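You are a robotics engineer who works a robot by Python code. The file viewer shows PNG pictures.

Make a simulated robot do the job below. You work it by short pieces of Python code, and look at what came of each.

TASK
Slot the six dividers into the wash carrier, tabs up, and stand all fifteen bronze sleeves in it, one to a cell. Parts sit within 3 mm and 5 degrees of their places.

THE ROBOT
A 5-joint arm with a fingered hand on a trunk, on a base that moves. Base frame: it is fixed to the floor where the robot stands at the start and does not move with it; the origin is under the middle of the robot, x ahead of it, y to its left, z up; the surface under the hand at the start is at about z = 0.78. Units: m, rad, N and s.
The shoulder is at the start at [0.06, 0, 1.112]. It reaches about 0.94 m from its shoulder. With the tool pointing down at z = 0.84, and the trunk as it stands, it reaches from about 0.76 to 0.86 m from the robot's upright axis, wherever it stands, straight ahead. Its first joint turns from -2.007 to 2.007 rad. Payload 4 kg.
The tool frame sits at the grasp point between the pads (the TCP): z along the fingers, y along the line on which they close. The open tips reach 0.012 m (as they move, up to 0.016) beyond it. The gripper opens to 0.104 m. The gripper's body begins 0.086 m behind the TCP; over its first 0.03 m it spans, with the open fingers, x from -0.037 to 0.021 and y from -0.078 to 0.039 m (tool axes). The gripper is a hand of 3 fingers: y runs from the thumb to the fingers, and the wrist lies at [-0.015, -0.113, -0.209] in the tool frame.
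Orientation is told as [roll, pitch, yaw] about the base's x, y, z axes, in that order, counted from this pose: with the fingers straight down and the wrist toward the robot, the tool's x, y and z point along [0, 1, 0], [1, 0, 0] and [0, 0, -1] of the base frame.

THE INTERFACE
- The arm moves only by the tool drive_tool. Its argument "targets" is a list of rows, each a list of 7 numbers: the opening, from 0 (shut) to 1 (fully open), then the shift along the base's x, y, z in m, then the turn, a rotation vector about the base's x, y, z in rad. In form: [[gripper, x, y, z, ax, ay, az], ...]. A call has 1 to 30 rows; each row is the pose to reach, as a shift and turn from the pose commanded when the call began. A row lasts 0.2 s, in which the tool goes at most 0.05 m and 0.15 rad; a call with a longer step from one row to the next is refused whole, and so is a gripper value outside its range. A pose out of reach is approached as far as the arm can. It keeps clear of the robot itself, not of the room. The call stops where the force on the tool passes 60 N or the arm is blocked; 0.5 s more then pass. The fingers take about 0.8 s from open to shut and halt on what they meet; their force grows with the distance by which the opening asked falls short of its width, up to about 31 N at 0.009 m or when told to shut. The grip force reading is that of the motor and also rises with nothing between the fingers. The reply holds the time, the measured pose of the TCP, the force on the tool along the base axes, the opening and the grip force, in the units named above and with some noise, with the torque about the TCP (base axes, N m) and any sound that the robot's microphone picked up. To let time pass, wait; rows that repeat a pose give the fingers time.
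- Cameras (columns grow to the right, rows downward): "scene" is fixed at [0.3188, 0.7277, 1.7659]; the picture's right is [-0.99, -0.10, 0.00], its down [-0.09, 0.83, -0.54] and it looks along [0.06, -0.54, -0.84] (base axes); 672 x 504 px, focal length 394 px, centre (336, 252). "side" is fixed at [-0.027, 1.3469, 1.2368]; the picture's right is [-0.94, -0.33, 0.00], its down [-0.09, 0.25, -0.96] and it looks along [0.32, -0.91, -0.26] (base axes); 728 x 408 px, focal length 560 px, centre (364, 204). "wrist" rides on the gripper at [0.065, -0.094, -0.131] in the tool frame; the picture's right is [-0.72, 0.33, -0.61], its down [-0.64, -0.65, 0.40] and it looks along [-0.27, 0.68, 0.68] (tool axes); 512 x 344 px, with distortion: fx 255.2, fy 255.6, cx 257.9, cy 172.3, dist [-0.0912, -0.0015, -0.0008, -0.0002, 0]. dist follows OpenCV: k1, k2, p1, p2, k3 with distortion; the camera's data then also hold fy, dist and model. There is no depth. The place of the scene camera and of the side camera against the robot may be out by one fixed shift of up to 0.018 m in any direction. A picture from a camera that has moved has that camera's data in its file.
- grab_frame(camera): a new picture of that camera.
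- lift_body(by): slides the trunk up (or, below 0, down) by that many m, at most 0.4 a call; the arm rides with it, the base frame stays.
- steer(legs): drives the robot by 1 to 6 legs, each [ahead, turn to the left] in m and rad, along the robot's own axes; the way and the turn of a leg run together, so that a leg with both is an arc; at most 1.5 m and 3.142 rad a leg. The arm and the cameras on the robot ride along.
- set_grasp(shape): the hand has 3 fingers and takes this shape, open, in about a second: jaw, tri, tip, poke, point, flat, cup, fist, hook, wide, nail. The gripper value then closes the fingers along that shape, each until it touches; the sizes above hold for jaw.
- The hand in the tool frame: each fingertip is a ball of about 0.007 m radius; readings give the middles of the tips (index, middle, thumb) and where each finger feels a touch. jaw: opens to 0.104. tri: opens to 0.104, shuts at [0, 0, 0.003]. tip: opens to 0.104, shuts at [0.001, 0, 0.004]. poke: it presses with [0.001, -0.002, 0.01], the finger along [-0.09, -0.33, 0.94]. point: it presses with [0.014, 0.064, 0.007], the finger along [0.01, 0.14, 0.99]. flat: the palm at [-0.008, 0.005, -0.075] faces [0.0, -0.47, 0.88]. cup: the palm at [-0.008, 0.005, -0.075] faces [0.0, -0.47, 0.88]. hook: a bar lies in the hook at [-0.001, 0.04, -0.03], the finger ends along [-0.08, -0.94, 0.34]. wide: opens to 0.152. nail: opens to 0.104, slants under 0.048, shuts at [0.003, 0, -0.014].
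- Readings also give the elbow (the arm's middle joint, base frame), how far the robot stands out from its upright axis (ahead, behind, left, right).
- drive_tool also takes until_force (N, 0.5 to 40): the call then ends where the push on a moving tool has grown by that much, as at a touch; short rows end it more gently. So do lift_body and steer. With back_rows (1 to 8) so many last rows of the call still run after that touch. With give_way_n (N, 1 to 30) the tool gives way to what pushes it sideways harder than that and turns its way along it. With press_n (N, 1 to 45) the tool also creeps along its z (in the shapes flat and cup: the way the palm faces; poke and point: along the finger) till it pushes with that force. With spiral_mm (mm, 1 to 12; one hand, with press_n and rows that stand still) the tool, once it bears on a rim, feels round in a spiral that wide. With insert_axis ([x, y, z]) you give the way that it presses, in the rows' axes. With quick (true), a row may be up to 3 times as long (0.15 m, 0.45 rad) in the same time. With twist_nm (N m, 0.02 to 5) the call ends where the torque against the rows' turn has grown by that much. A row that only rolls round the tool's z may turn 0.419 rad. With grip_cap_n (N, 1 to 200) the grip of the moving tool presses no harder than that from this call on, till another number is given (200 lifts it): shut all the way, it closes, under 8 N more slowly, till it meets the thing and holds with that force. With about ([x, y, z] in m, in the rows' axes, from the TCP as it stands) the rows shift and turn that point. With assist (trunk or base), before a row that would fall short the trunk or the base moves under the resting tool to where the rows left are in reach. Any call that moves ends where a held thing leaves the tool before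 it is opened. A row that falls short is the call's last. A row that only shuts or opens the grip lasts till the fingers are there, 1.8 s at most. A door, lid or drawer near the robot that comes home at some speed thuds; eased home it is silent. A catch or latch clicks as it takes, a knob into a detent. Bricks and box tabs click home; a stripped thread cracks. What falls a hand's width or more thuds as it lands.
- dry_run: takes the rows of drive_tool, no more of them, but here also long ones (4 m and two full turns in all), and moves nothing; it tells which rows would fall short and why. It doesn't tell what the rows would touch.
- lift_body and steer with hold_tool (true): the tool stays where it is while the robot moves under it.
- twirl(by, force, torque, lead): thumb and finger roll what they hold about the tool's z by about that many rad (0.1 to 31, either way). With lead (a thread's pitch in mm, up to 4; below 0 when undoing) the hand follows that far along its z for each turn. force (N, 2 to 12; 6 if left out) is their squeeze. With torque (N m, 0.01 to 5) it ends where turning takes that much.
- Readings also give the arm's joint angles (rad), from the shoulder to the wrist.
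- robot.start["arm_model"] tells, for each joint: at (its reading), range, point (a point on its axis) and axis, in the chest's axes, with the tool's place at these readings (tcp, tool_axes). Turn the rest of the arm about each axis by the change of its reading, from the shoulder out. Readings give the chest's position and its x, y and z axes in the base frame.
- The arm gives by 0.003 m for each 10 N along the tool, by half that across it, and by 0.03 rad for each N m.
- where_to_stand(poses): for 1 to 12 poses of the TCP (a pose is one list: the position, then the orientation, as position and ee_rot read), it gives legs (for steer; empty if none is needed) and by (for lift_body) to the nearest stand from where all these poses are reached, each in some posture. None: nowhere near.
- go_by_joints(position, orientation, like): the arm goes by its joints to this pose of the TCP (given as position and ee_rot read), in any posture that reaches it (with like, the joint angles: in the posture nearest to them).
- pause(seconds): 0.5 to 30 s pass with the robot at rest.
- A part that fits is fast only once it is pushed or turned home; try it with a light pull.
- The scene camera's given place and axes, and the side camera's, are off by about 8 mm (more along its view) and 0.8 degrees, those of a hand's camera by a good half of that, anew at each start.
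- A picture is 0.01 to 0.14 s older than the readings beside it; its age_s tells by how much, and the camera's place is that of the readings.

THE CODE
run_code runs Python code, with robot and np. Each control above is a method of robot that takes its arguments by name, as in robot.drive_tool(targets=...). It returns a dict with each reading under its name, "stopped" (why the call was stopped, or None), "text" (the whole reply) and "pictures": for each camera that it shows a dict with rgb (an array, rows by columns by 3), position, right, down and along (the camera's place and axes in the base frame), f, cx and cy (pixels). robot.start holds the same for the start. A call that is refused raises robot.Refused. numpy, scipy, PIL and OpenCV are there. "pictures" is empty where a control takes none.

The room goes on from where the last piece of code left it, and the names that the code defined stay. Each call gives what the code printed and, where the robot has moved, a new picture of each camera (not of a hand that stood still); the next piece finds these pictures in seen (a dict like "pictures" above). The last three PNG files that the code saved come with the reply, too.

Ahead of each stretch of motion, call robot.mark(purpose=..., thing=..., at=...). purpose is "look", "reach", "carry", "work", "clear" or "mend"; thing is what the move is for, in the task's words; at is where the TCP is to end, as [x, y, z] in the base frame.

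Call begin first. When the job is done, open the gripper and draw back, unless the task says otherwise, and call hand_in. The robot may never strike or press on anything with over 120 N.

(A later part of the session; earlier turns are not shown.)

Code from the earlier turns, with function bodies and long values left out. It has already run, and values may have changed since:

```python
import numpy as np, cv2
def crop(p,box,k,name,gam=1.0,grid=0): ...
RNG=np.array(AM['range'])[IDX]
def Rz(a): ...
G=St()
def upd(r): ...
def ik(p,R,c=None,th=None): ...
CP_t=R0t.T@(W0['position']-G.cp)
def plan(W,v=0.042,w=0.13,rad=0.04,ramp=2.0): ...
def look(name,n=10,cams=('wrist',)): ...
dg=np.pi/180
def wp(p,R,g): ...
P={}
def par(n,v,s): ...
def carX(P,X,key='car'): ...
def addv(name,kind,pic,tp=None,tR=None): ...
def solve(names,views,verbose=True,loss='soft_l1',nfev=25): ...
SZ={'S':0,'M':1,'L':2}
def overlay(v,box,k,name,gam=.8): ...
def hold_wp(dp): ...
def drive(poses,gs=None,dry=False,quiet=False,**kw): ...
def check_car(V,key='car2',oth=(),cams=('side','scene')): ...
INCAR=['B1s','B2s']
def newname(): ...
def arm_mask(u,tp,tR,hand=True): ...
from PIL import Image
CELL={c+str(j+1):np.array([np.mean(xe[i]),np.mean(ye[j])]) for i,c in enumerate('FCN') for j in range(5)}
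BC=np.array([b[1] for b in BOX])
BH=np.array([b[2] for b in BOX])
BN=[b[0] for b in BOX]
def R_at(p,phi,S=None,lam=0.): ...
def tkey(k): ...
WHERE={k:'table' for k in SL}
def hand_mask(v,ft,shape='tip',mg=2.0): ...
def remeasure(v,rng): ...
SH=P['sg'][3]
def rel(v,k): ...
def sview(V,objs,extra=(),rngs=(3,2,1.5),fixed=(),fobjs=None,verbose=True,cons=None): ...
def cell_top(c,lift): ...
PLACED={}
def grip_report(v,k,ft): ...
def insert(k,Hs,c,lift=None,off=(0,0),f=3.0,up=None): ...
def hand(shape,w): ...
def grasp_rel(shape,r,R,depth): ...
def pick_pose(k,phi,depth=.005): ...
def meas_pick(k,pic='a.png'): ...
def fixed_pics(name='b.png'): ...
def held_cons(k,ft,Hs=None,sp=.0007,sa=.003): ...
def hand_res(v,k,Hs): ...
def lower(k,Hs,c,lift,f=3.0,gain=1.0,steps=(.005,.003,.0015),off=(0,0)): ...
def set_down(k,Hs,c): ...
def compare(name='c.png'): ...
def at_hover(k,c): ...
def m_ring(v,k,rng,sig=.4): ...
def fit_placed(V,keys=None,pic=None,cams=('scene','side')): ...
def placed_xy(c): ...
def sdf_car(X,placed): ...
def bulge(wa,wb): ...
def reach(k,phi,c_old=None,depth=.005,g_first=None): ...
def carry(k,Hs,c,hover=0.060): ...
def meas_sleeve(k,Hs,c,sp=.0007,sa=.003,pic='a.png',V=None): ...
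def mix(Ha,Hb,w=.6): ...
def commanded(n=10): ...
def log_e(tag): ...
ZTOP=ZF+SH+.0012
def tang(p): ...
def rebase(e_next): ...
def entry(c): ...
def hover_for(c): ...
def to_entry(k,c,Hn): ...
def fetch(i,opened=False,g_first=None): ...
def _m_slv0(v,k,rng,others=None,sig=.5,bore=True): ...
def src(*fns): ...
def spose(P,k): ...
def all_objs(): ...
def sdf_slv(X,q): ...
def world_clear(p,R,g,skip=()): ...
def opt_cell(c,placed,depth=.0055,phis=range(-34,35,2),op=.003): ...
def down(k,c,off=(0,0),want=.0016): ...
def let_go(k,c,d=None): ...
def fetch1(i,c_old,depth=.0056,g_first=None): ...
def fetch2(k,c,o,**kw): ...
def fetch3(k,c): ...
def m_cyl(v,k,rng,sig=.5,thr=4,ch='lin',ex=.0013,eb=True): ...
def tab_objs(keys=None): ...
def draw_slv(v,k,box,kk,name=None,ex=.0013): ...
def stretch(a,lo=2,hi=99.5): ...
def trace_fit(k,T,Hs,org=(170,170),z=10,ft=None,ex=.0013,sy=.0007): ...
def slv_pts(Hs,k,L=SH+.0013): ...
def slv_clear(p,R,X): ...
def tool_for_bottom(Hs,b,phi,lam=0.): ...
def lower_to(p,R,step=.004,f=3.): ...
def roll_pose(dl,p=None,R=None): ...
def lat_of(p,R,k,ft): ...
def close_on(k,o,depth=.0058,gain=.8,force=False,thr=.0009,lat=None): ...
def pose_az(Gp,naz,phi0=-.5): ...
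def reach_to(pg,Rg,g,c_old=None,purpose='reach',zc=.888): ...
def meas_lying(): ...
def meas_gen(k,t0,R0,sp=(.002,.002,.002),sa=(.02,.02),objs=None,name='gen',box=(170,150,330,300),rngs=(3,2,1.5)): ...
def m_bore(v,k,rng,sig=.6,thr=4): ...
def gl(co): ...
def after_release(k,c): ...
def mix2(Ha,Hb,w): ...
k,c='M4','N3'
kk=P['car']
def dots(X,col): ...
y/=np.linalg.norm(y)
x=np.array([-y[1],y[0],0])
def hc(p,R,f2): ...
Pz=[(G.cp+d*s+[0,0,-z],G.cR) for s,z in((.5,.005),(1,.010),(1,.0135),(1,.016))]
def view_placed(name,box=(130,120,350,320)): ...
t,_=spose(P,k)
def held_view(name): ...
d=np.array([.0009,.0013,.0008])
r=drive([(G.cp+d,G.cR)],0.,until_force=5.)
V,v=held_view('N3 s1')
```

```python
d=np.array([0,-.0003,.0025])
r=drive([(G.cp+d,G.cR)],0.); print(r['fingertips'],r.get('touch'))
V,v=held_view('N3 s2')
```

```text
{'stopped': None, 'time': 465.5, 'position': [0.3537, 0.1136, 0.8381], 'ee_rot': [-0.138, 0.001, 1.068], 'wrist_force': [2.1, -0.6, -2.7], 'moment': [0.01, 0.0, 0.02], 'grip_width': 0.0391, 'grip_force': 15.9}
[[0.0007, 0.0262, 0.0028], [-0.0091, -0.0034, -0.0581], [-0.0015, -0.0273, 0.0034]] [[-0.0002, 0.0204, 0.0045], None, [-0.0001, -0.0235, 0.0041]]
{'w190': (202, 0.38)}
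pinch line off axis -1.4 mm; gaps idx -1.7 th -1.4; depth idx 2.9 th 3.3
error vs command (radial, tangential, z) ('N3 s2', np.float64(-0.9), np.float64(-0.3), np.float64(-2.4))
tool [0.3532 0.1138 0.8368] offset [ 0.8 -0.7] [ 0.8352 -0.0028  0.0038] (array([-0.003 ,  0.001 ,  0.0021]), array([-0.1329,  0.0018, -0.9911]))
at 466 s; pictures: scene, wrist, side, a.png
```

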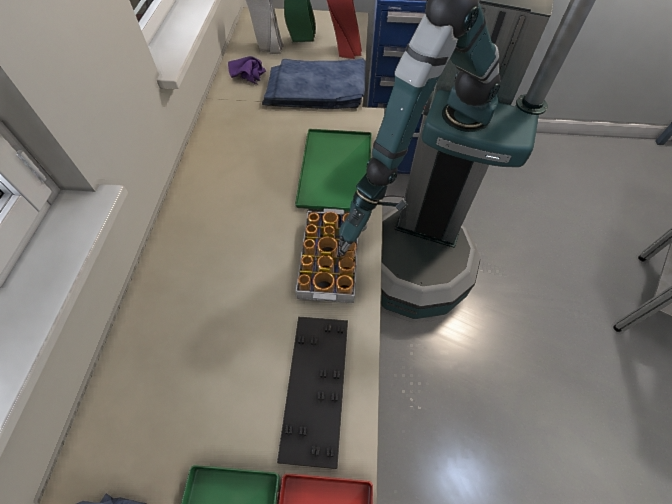

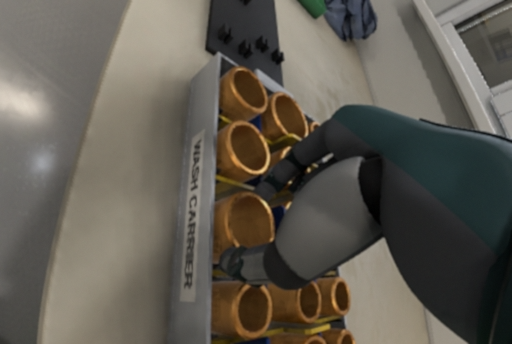

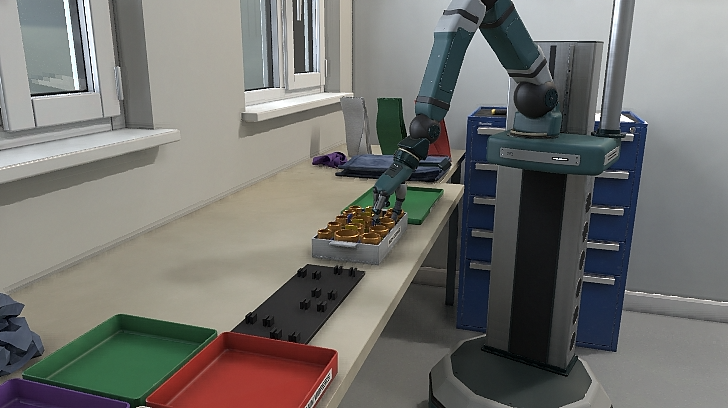

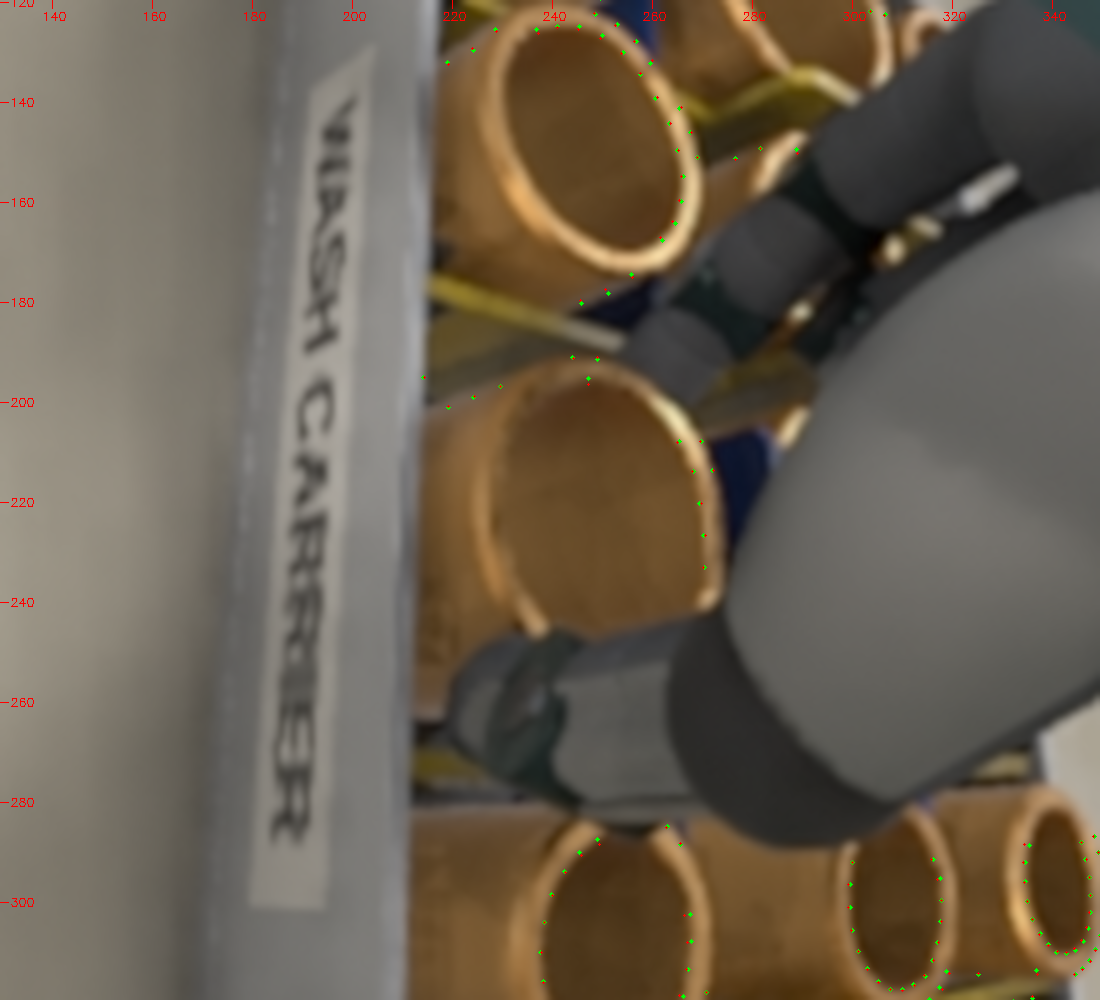

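```python
let_go(k,c); after_release(k,c); print(G.r['wrist_force'])
```

```text
open 0.0457 [[0.0003, 0.0286, 0.004], [-0.009, -0.0031, -0.0556], [-0.0011, -0.0315, 0.0026]] touch None {}
{'w191': (224, 0.37)}
{'F5': [0.8, 1.4], 'C5': [0.3, -1.2], 'N5': [1.7, 0.8], 'F4': [0.8, -2.2], 'C4': [1.1, -0.1], 'N4': [0.1, -0.3], 'F3': [0.3, 0.1], 'C3': [-0.0, -1.6], 'C2': [0.9, -1.0], 'F2': [-0.1, -0.9], 'N2': [0.2, -2.1], 'C1': [-0.9, -0.6], 'F1': [-1.9, 0.8], 'N1': [0.0, -0.5], 'N3': [0.8, -0.4]} z, tilt [ 0.8335 -0.0003  0.0027]
pinch line off axis -1.3 mm; gaps idx -0.2 th 3.6; depth idx 0.9 th -0.5
[0.2, 0.9, 0.1]
at 467 s; pictures: scene, wrist, side, a.png
```

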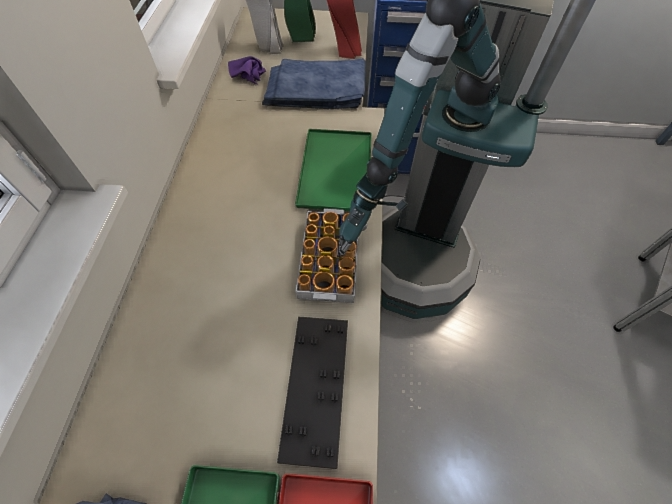

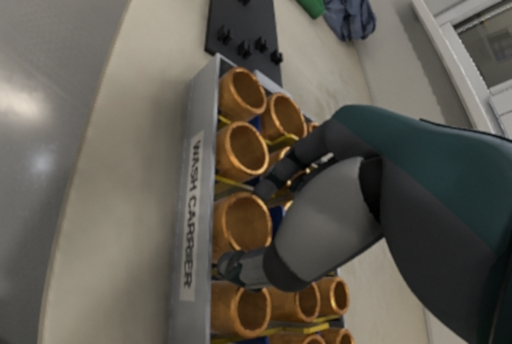

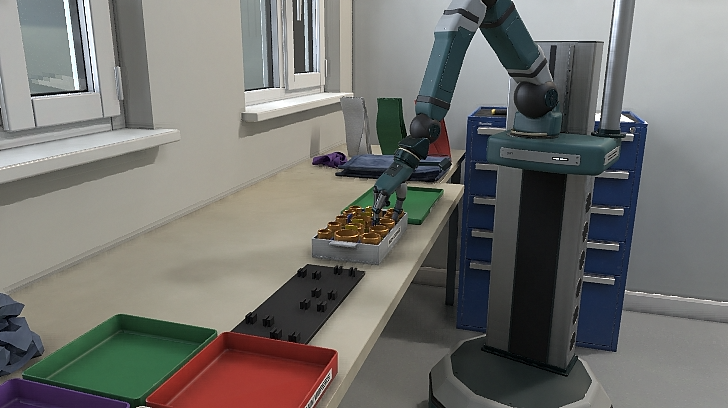

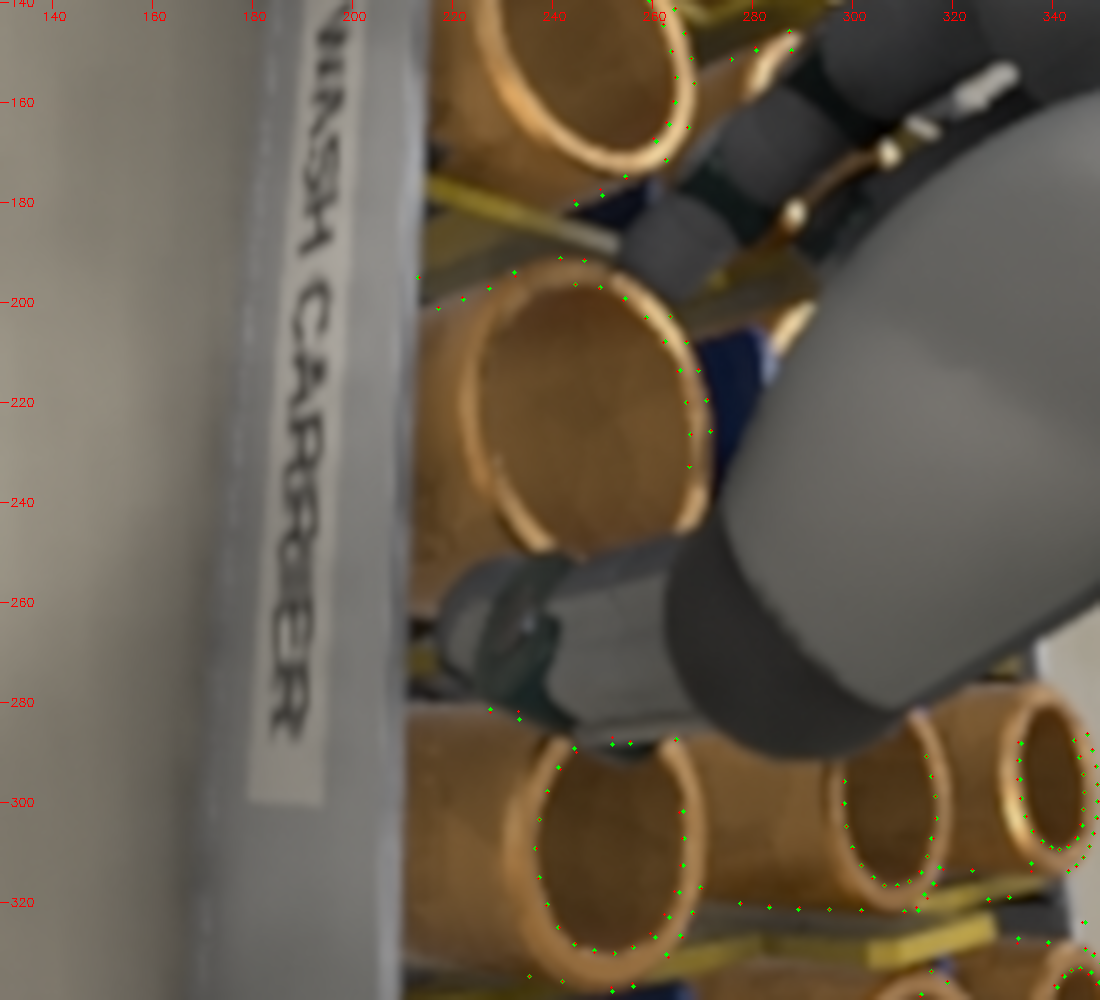

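```python
P[tkey(k)][2:]=[ZTOP,0,0]
cor=np.array([cell_top(q,0) for q in('N1','F1','N5','F5')])
def wproj(p,R,X):
    C=p+R@CP_t; A=R@np.array([[-.72,.33,-.61],[-.64,-.65,.40],[-.27,.68,.68]]).T; x=(X-C)@A; return (x[:,:2]/x[:,2:]*255+[258,172]).round()
for p in ([.42,0.,.97],[.45,0.,.96],[.45,-.03,.97],[.48,.02,.97],[.42,-.04,.98]):
    for f in(0,-10,10):
        p=np.array(p); R=R_at(p,f*dg); q=ik(p,R)[0]; print(p,f,wproj(p,R,cor).tolist(),((q>RNG[:,0])&(q<RNG[:,1])).all())
```

```text
[0.42 0.   0.97] 0 [[103.0, 269.0], [205.0, 224.0], [27.0, 66.0], [138.0, 74.0]] True
[0.42 0.   0.97] -10 [[85.0, 232.0], [195.0, 221.0], [80.0, 25.0], [176.0, 65.0]] True
[0.42 0.   0.97] 10 [[129.0, 302.0], [213.0, 229.0], [-13.0, 130.0], [100.0, 101.0]] True
[0.45 0.   0.96] 0 [[62.0, 289.0], [185.0, 231.0], [-31.0, 57.0], [107.0, 65.0]] True
[0.45 0.   0.96] -10 [[39.0, 238.0], [175.0, 220.0], [32.0, -1.0], [151.0, 47.0]] True
[0.45 0.   0.96] 10 [[96.0, 334.0], [196.0, 242.0], [-75.0, 140.0], [66.0, 103.0]] True
[ 0.45 -0.03  0.97] 0 [[47.0, 262.0], [168.0, 208.0], [-63.0, 39.0], [82.0, 48.0]] True
[ 0.45 -0.03  0.97] -10 [[33.0, 207.0], [165.0, 194.0], [10.0, -23.0], [134.0, 26.0]] True
[ 0.45 -0.03  0.97] 10 [[74.0, 313.0], [173.0, 225.0], [-113.0, 132.0], [36.0, 93.0]] True
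[0.48 0.02 0.97] 0 [[18.0, 342.0], [163.0, 263.0], [-78.0, 83.0], [82.0, 84.0]] True
[0.48 0.02 0.97] -10 [[-25.0, 278.0], [143.0, 246.0], [-19.0, 7.0], [123.0, 56.0]] True
[0.48 0.02 0.97] 10 [[72.0, 392.0], [184.0, 278.0], [-111.0, 181.0], [49.0, 130.0]] True
[ 0.42 -0.04  0.98] 0 [[83.0, 235.0], [184.0, 194.0], [-11.0, 42.0], [108.0, 50.0]] True
[ 0.42 -0.04  0.98] -10 [[76.0, 194.0], [183.0, 187.0], [55.0, -6.0], [156.0, 36.0]] True
[ 0.42 -0.04  0.98] 10 [[100.0, 277.0], [184.0, 206.0], [-60.0, 117.0], [62.0, 86.0]] True
at 467 s; pictures: none, as the robot has not moved
```

```python
pe=np.array([.405,0.0,.97]); Re=R_at(pe,-3*dg)
W=[hold_wp([0,0,.895-G.cp[2]]),wp(pe,Re,1.)]
Pz,gs=plan(W,v=.044,rad=[.025],ramp=3); Pz=[(G.cp+[0,0,.004],G.cR)]+Pz; gs=[G.g]+gs
print([(world_clear(p,R,g_,skip=['N3'] if p[2]<.85 else []),round(g_,2)) for (p,R),g_ in zip(Pz,gs)])
Q=np.array([ik(p,R)[0] for p,R in Pz]); assert (Q>RNG[:,0]).all() and (Q<RNG[:,1]).all()
robot.mark(purpose='clear',thing='wash carrier',at=list(map(float,pe)))
r=drive(Pz,gs); print(r['fingertips'],r.get('touch'))
V=look('end',12,('wrist','side','scene')); pl=[tkey(q) for q in PLACED.values()]
for q in PLACED.values(): t=P[tkey(q)]; par(tkey(q),[t[0],t[1],ZTOP,0,0],[.002,.002,.0003,.002,.002])
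v=sview(V,all_objs(),pl,rngs=(4,3,2,1.5)); WR={c_:((placed_xy(c_)-CELL[c_])*1000).round(1) for c_ in sorted(PLACED)}; print({a:b.tolist() for a,b in WR.items()}); print((P['v'+v.name]*1000).round(1)); overlay(v,(40,20,260,300),5,'a.png')
fit_placed(V,pic='b.png'); FX={c_:((placed_xy(c_)-CELL[c_])*1000).round(1) for c_ in sorted(PLACED)}
print({c_:round(float(np.linalg.norm((WR[c_]+FX[c_])/2)),1) for c_ in WR})
print('carrier',P['car'],check_car(V,oth=INCAR))
```

```text
[((0.0063, 'N4'), 0.44), ((0.0079, 'N3'), np.float64(0.44)), ((0.0266, 'tab'), np.float64(0.44)), ((0.0543, 'tab'), np.float64(0.54)), ((0.0755, 'tab'), np.float64(0.7)), ((0.0961, 'tab'), np.float64(0.85)), ((0.1096, 'tab'), np.float64(0.95)), ((0.1176, 'tab'), np.float64(1.0))]
{'stopped': None, 'time': 468.7, 'position': [0.4065, -0.0001, 0.9684], 'ee_rot': [-0.049, 0.0, 0.684], 'wrist_force': [-0.6, 0.2, -0.3], 'moment': [0.02, 0.02, 0.02], 'grip_width': 0.0985, 'grip_force': 0.0}
[[0.0, 0.0576, 0.0027], [-0.0089, -0.0026, -0.0471], [-0.0001, -0.059, 0.0021]] None
{'w192': (603, 0.31)}
{'C1': [0.0, -1.7], 'C2': [-0.0, -0.9], 'C3': [-0.3, -1.5], 'C4': [0.4, -1.2], 'C5': [0.2, -1.9], 'F1': [-2.0, 0.5], 'F2': [0.0, -1.2], 'F3': [0.5, 0.0], 'F4': [0.6, -2.2], 'F5': [1.3, 1.1], 'N1': [-0.1, -1.2], 'N2': [0.1, -1.9], 'N3': [-1.1, -1.6], 'N4': [-0.7, -0.8], 'N5': [1.6, 0.3]}
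[-1.7  1.6  0.2  2.2  0.8  0.1]
{'plscene': (320, 0.32), 'plside': (231, 0.38)}
{'F5:S1': [0.7, 1.6], 'C5:L1': [0.1, 0.2], 'N5:M1': [1.1, 1.3], 'F4:S2': [0.1, -2.0], 'C4:M2': [0.6, 0.0], 'N4:M3': [-0.7, 0.1], 'F3:S4': [0.3, 0.5], 'C3:L2': [1.7, 0.4], 'C2:S5': [0.4, 0.2], 'F2:S3': [0.5, -0.2], 'N2:S6': [0.2, -0.4], 'C1:M5': [0.3, -2.4], 'F1:S7': [-1.4, 1.7], 'N1:M6': [0.1, -0.2], 'N3:M4': [-1.4, 0.3]}
{'C1': 2.1, 'C2': 0.4, 'C3': 0.9, 'C4': 0.8, 'C5': 0.9, 'F1': 2.0, 'F2': 0.7, 'F3': 0.5, 'F4': 2.1, 'F5': 1.7, 'N1': 0.7, 'N2': 1.2, 'N3': 1.4, 'N4': 0.8, 'N5': 1.6}
{'chkside': (35, 0.42), 'chkscene': (52, 0.61)}
carrier [0.4065 0.1274 0.03  ] [0.4062 0.1287 0.0334]
at 469 s; pictures: scene, wrist, side, a.png, b.png
```

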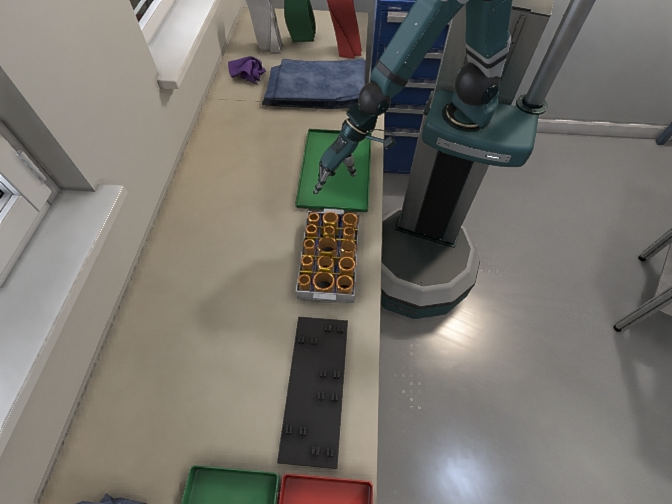

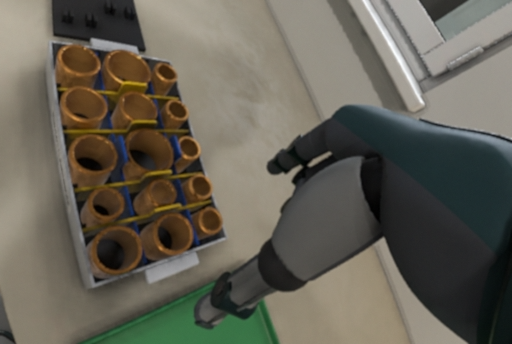

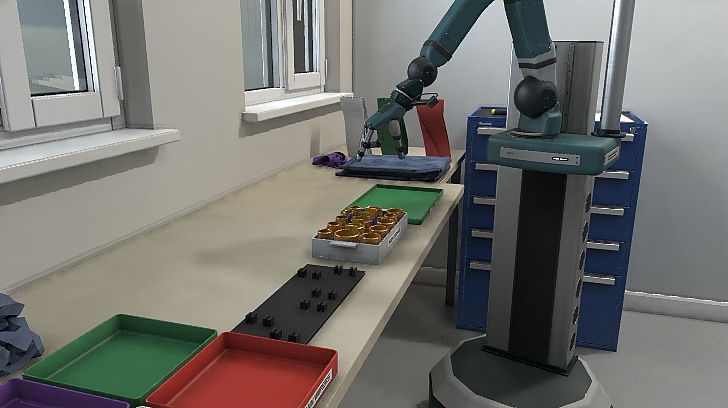

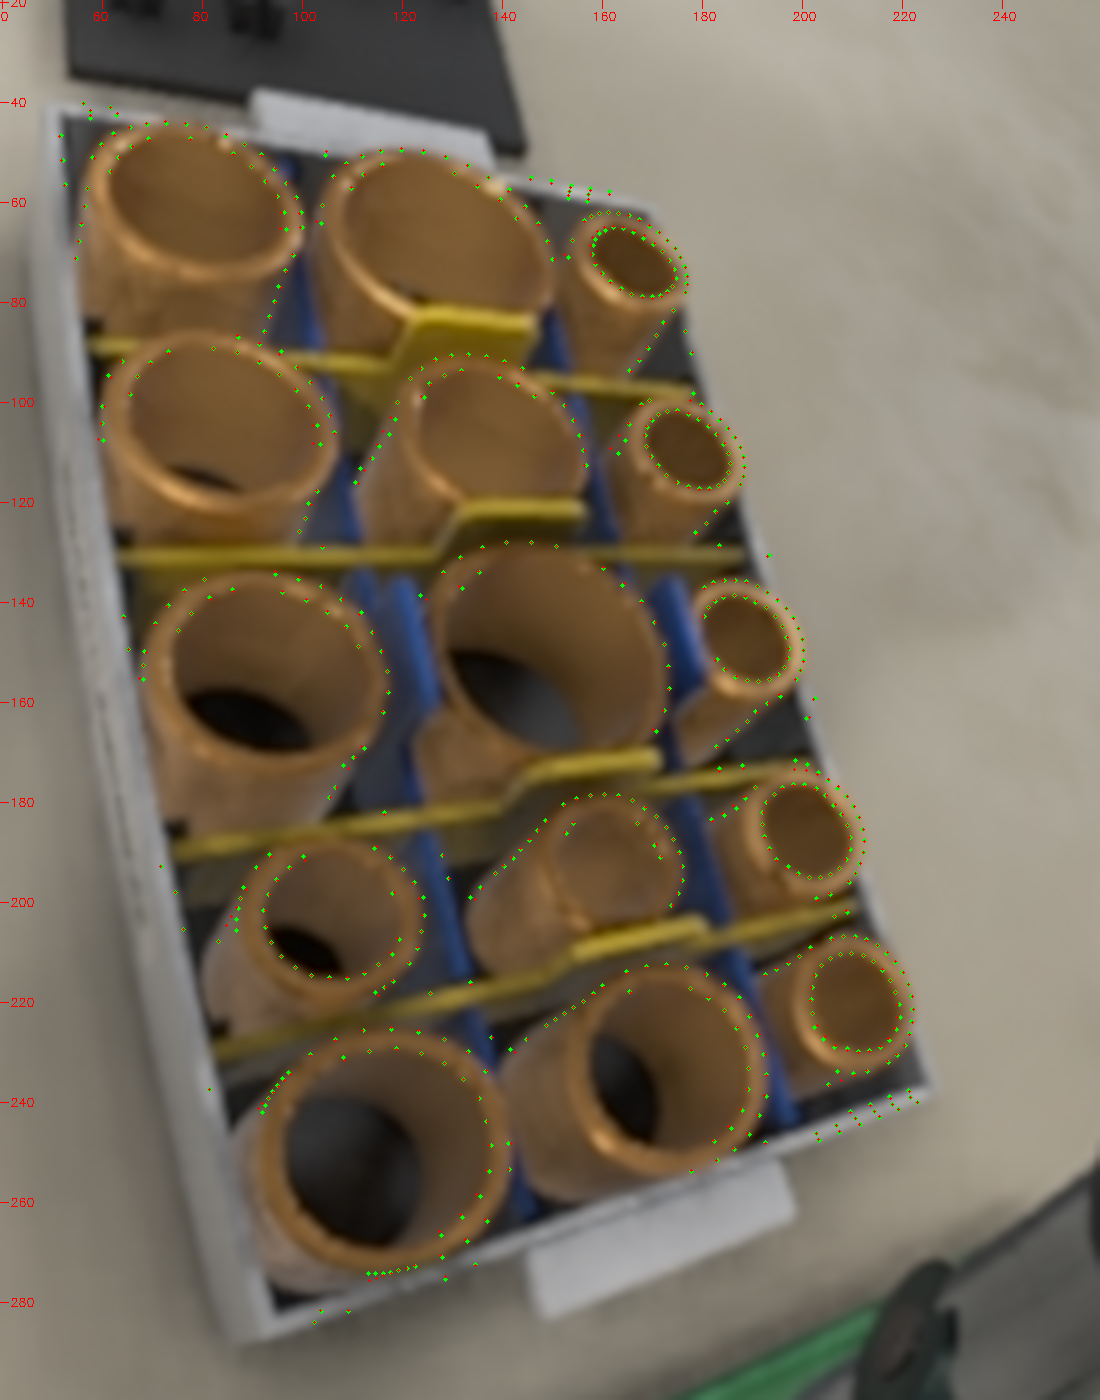

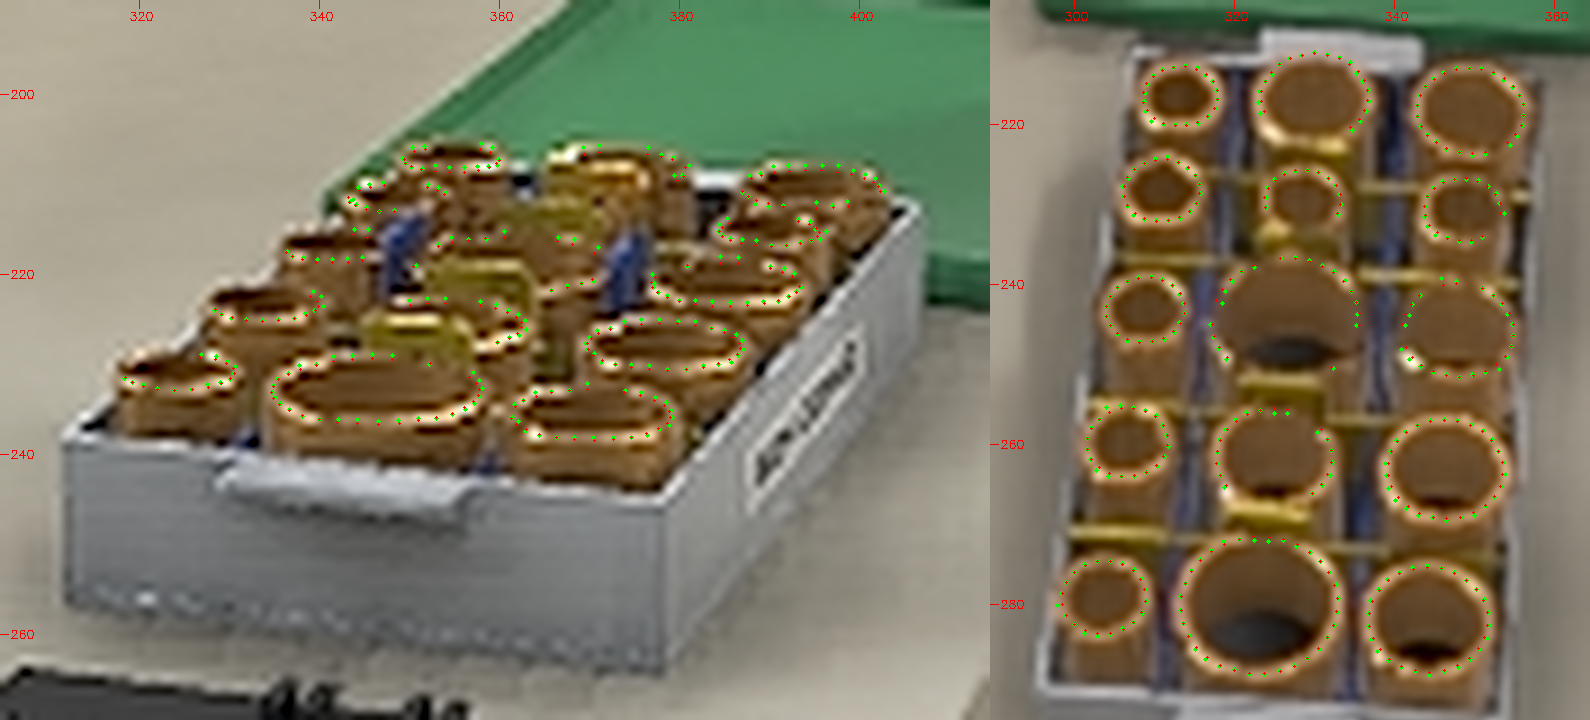

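```python
for q in PLACED.values(): t=P[tkey(q)]; par(tkey(q),[t[0],t[1],ZTOP,0,0],[.002,.002,.003,.06,.06])
vw=addv(newname(),'wrist',V['wrist'],V['tp'],V['tR']); hand_mask(vw,V['r']['fingertips']); vw.objs=all_objs(); par('eb'+vw.name,[0.],[.00025]); vs=[vw]
for cam in('scene','side'):
    u=addv('fin'+cam,cam,V[cam]); arm_mask(u,V['tp'],V['tR']); u.objs=[lambda v,g,k=q:m_ring(v,k,g,.4 if v.kind=='scene' else .7) for q in PLACED.values()]; vs.append(u)
for g_ in(2.5,1.8,1.3):
    for u in vs: remeasure(u,g_ if u is vw else min(g_,1.5))
    solve(['v'+vw.name,'eb'+vw.name]+pl,vs,loss='cauchy',nfev=5,verbose=g_==1.3)
for c_ in sorted(PLACED): t=P[tkey(PLACED[c_])]; print(c_,PLACED[c_],((placed_xy(c_)-CELL[c_])*1000).round(1),'z %.1f'%((t[2]-ZTOP)*1000),'tilt %.1f'%np.degrees(np.hypot(*t[3:])))
box=(40,20,260,300); K=5; a=crop(vw.pic,box,K,None,gam=.7,grid=20)
for n,c_,h_ in zip(BN,BC,BH):
    if n in('div','tab'):
        ax=0 if h_[0]>h_[1] else 1; s=np.linspace(-1,1,40 if n=='div' else 8); X=np.tile(c_+[0,0,h_[2]],(len(s),1)); X[:,ax]+=s*h_[ax]
        for u in vw.proj(P,X@Rz(kk[2]).T+[kk[0],kk[1],0]): cv2.circle(a,tuple(((u-box[:2]+.5)*K).astype(int).tolist()),2,(255,0,0),-1)
Image.fromarray(a).save('a.png')
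s0=robot.start['pictures']; Image.fromarray(np.hstack([s0['scene']['rgb'],seen['scene']['rgb']])).save('b.png')
```

```text
{'w193': (571, 0.29), 'finscene': (322, 0.33), 'finside': (254, 0.32)}
C1 M5 [ 0.3 -1.3] z 1.1 tilt 2.1
C2 S5 [0.9 0.2] z -0.7 tilt 3.0
C3 L2 [1.5 0.9] z -0.9 tilt 4.4
C4 M2 [0.6 0.3] z -0.4 tilt 1.7
C5 L1 [ 0.1 -0.1] z -0.5 tilt 1.3
F1 S7 [-1.3  1.1] z -0.4 tilt 0.4
F2 S3 [ 0.6 -0.4] z -0.3 tilt 1.3
F3 S4 [0.5 0.7] z 0.3 tilt 0.5
F4 S2 [ 0.3 -1.6] z 0.5 tilt 2.5
F5 S1 [0.9 2. ] z 0.1 tilt 1.2
N1 M6 [-0.2 -0.5] z -0.4 tilt 1.8
N2 S6 [ 0.1 -0.9] z -0.6 tilt 0.8
N3 M4 [-1.1 -0.3] z -0.5 tilt 1.2
N4 M3 [-0.8  0.3] z -0.0 tilt 1.8
N5 M1 [1.3 1.6] z 0.0 tilt 1.8
at 469 s; pictures: a.png, b.png
```

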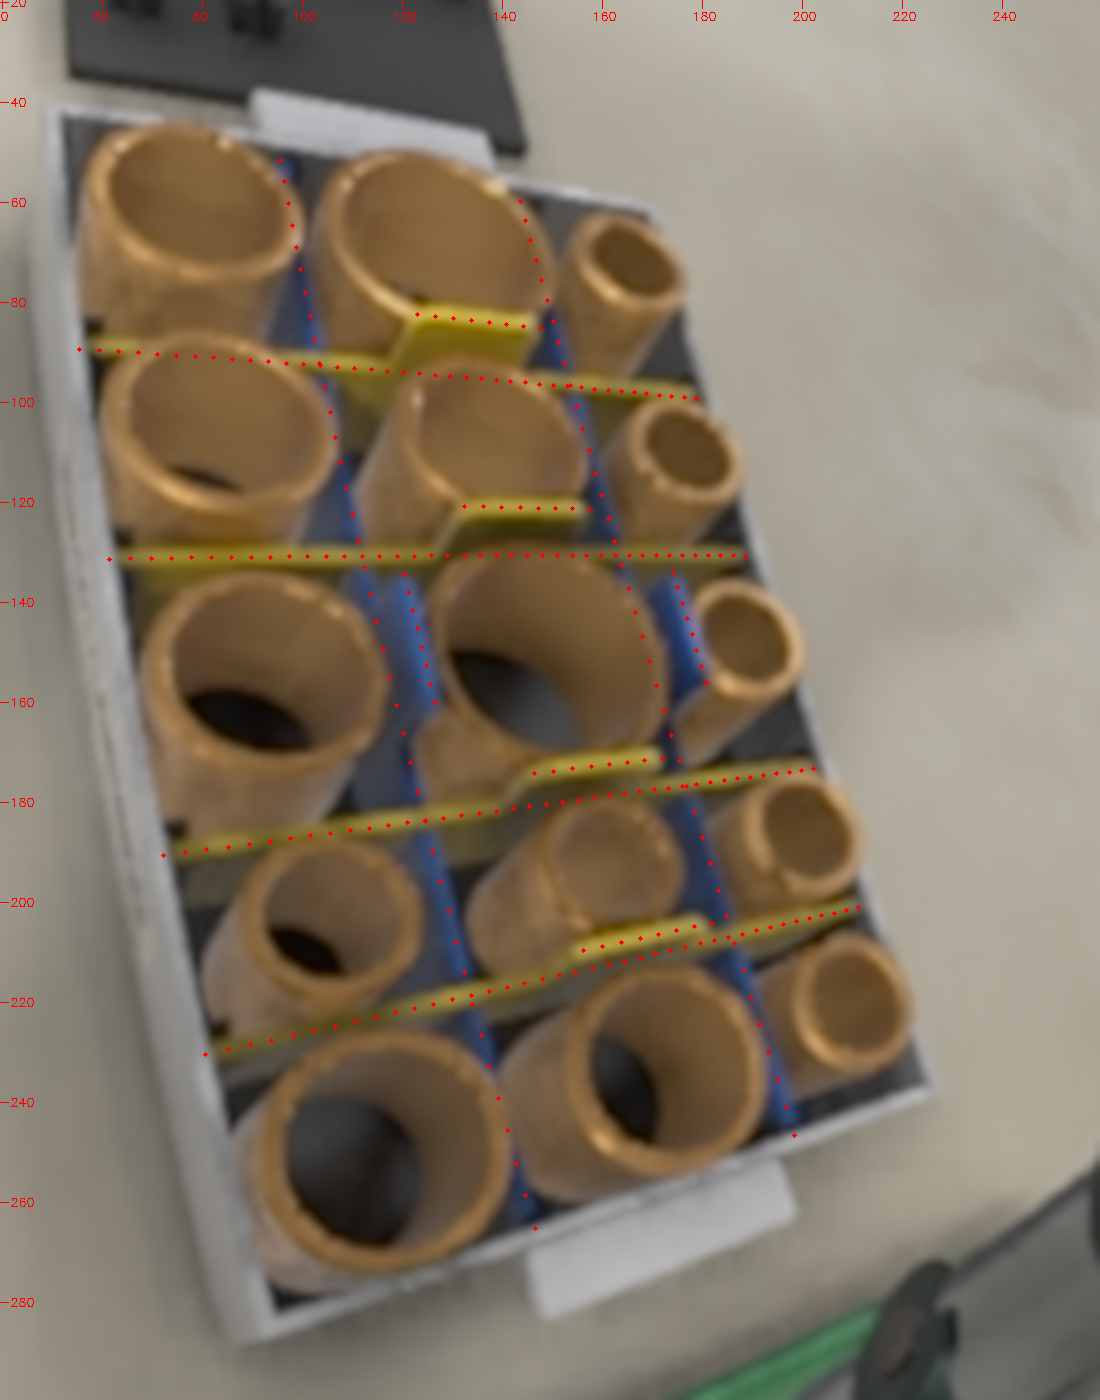

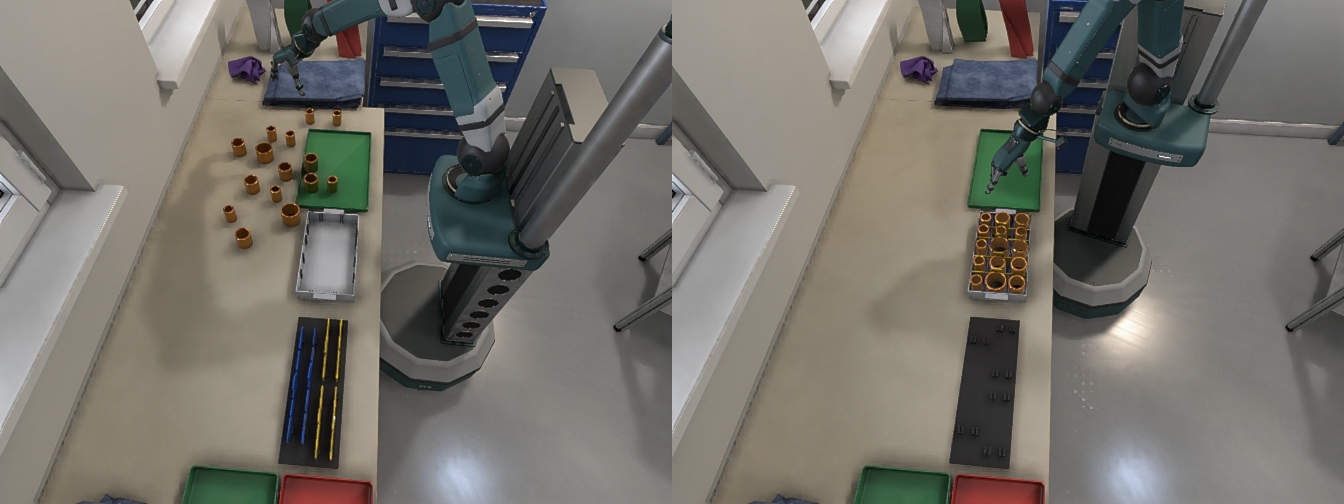

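```python
box=(110,115,190,190); K=10; outs=[]
q='L2'; tfit=P[tkey(q)].copy(); A=np.linspace(0,2*np.pi,70); U=np.c_[np.cos(A),np.sin(A),0*A]
up=np.r_[carX(P,[*(np.array(CELL['C3'])+[.0003,-.0008]),0])[0][:2],ZTOP,0,0]
for pose in(up,tfit):
    P[tkey(q)]=pose.copy(); t,R=spose(P,q); a=crop(vw.pic,box,K,None,gam=.6,grid=10); z=SZ['L']
    for r_,h,col in((P['sg'][z],0,(0,255,255)),(P['sb'][z],0,(0,255,255)),(P['sb'][z],-SH,(255,0,0))):
        for u in vw.proj(P,t+(U*r_+[0,0,h])@R.T): cv2.circle(a,tuple(((u-box[:2]+.5)*K).astype(int).tolist()),2,col,-1)
    outs.append(a)
P[tkey(q)]=up
Image.fromarray(np.hstack(outs)).save('a.png')
```

```text
at 469 s; pictures: a.png
```

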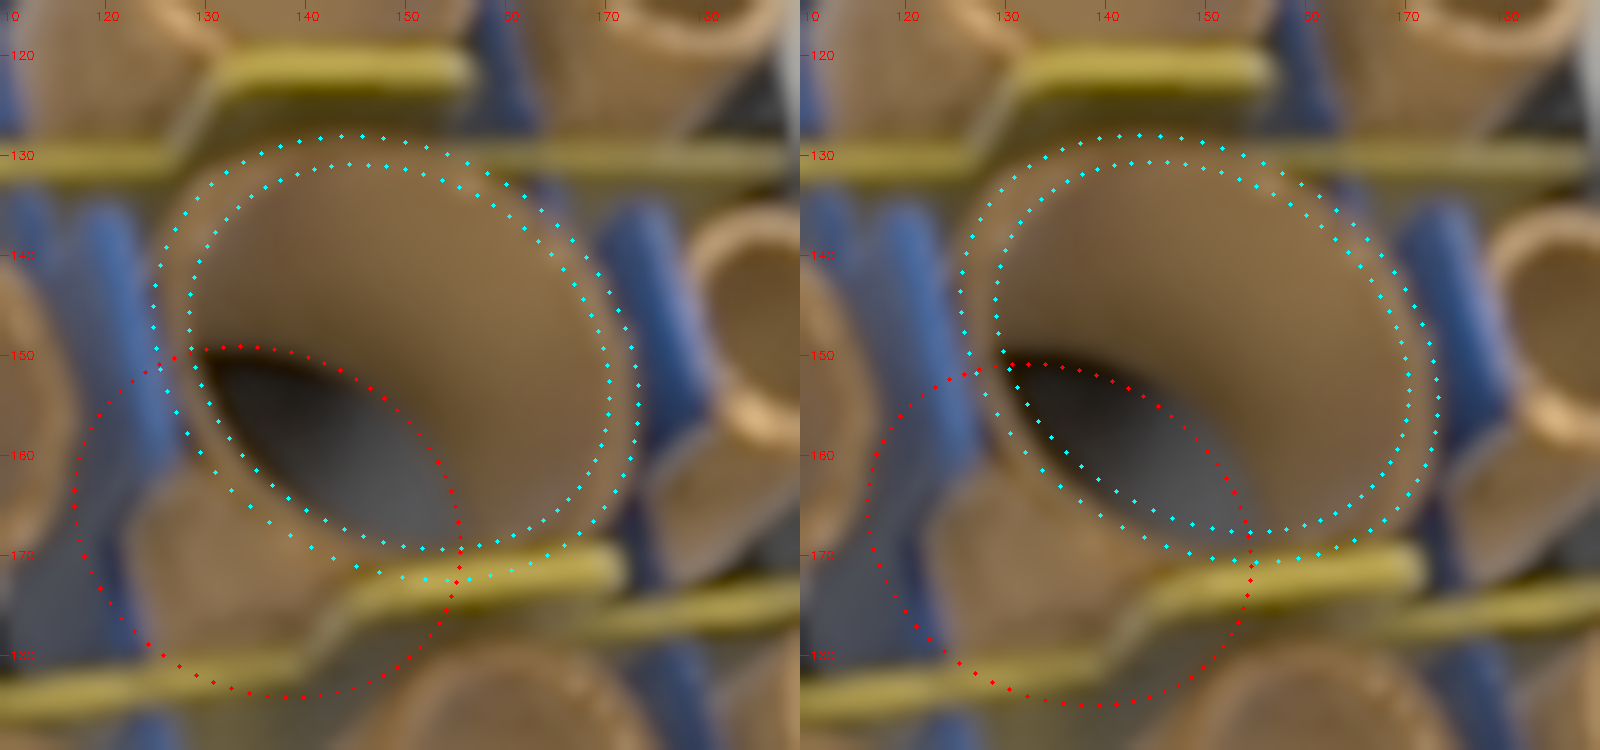

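Request:
hand_in()

```text
Handed in.
```

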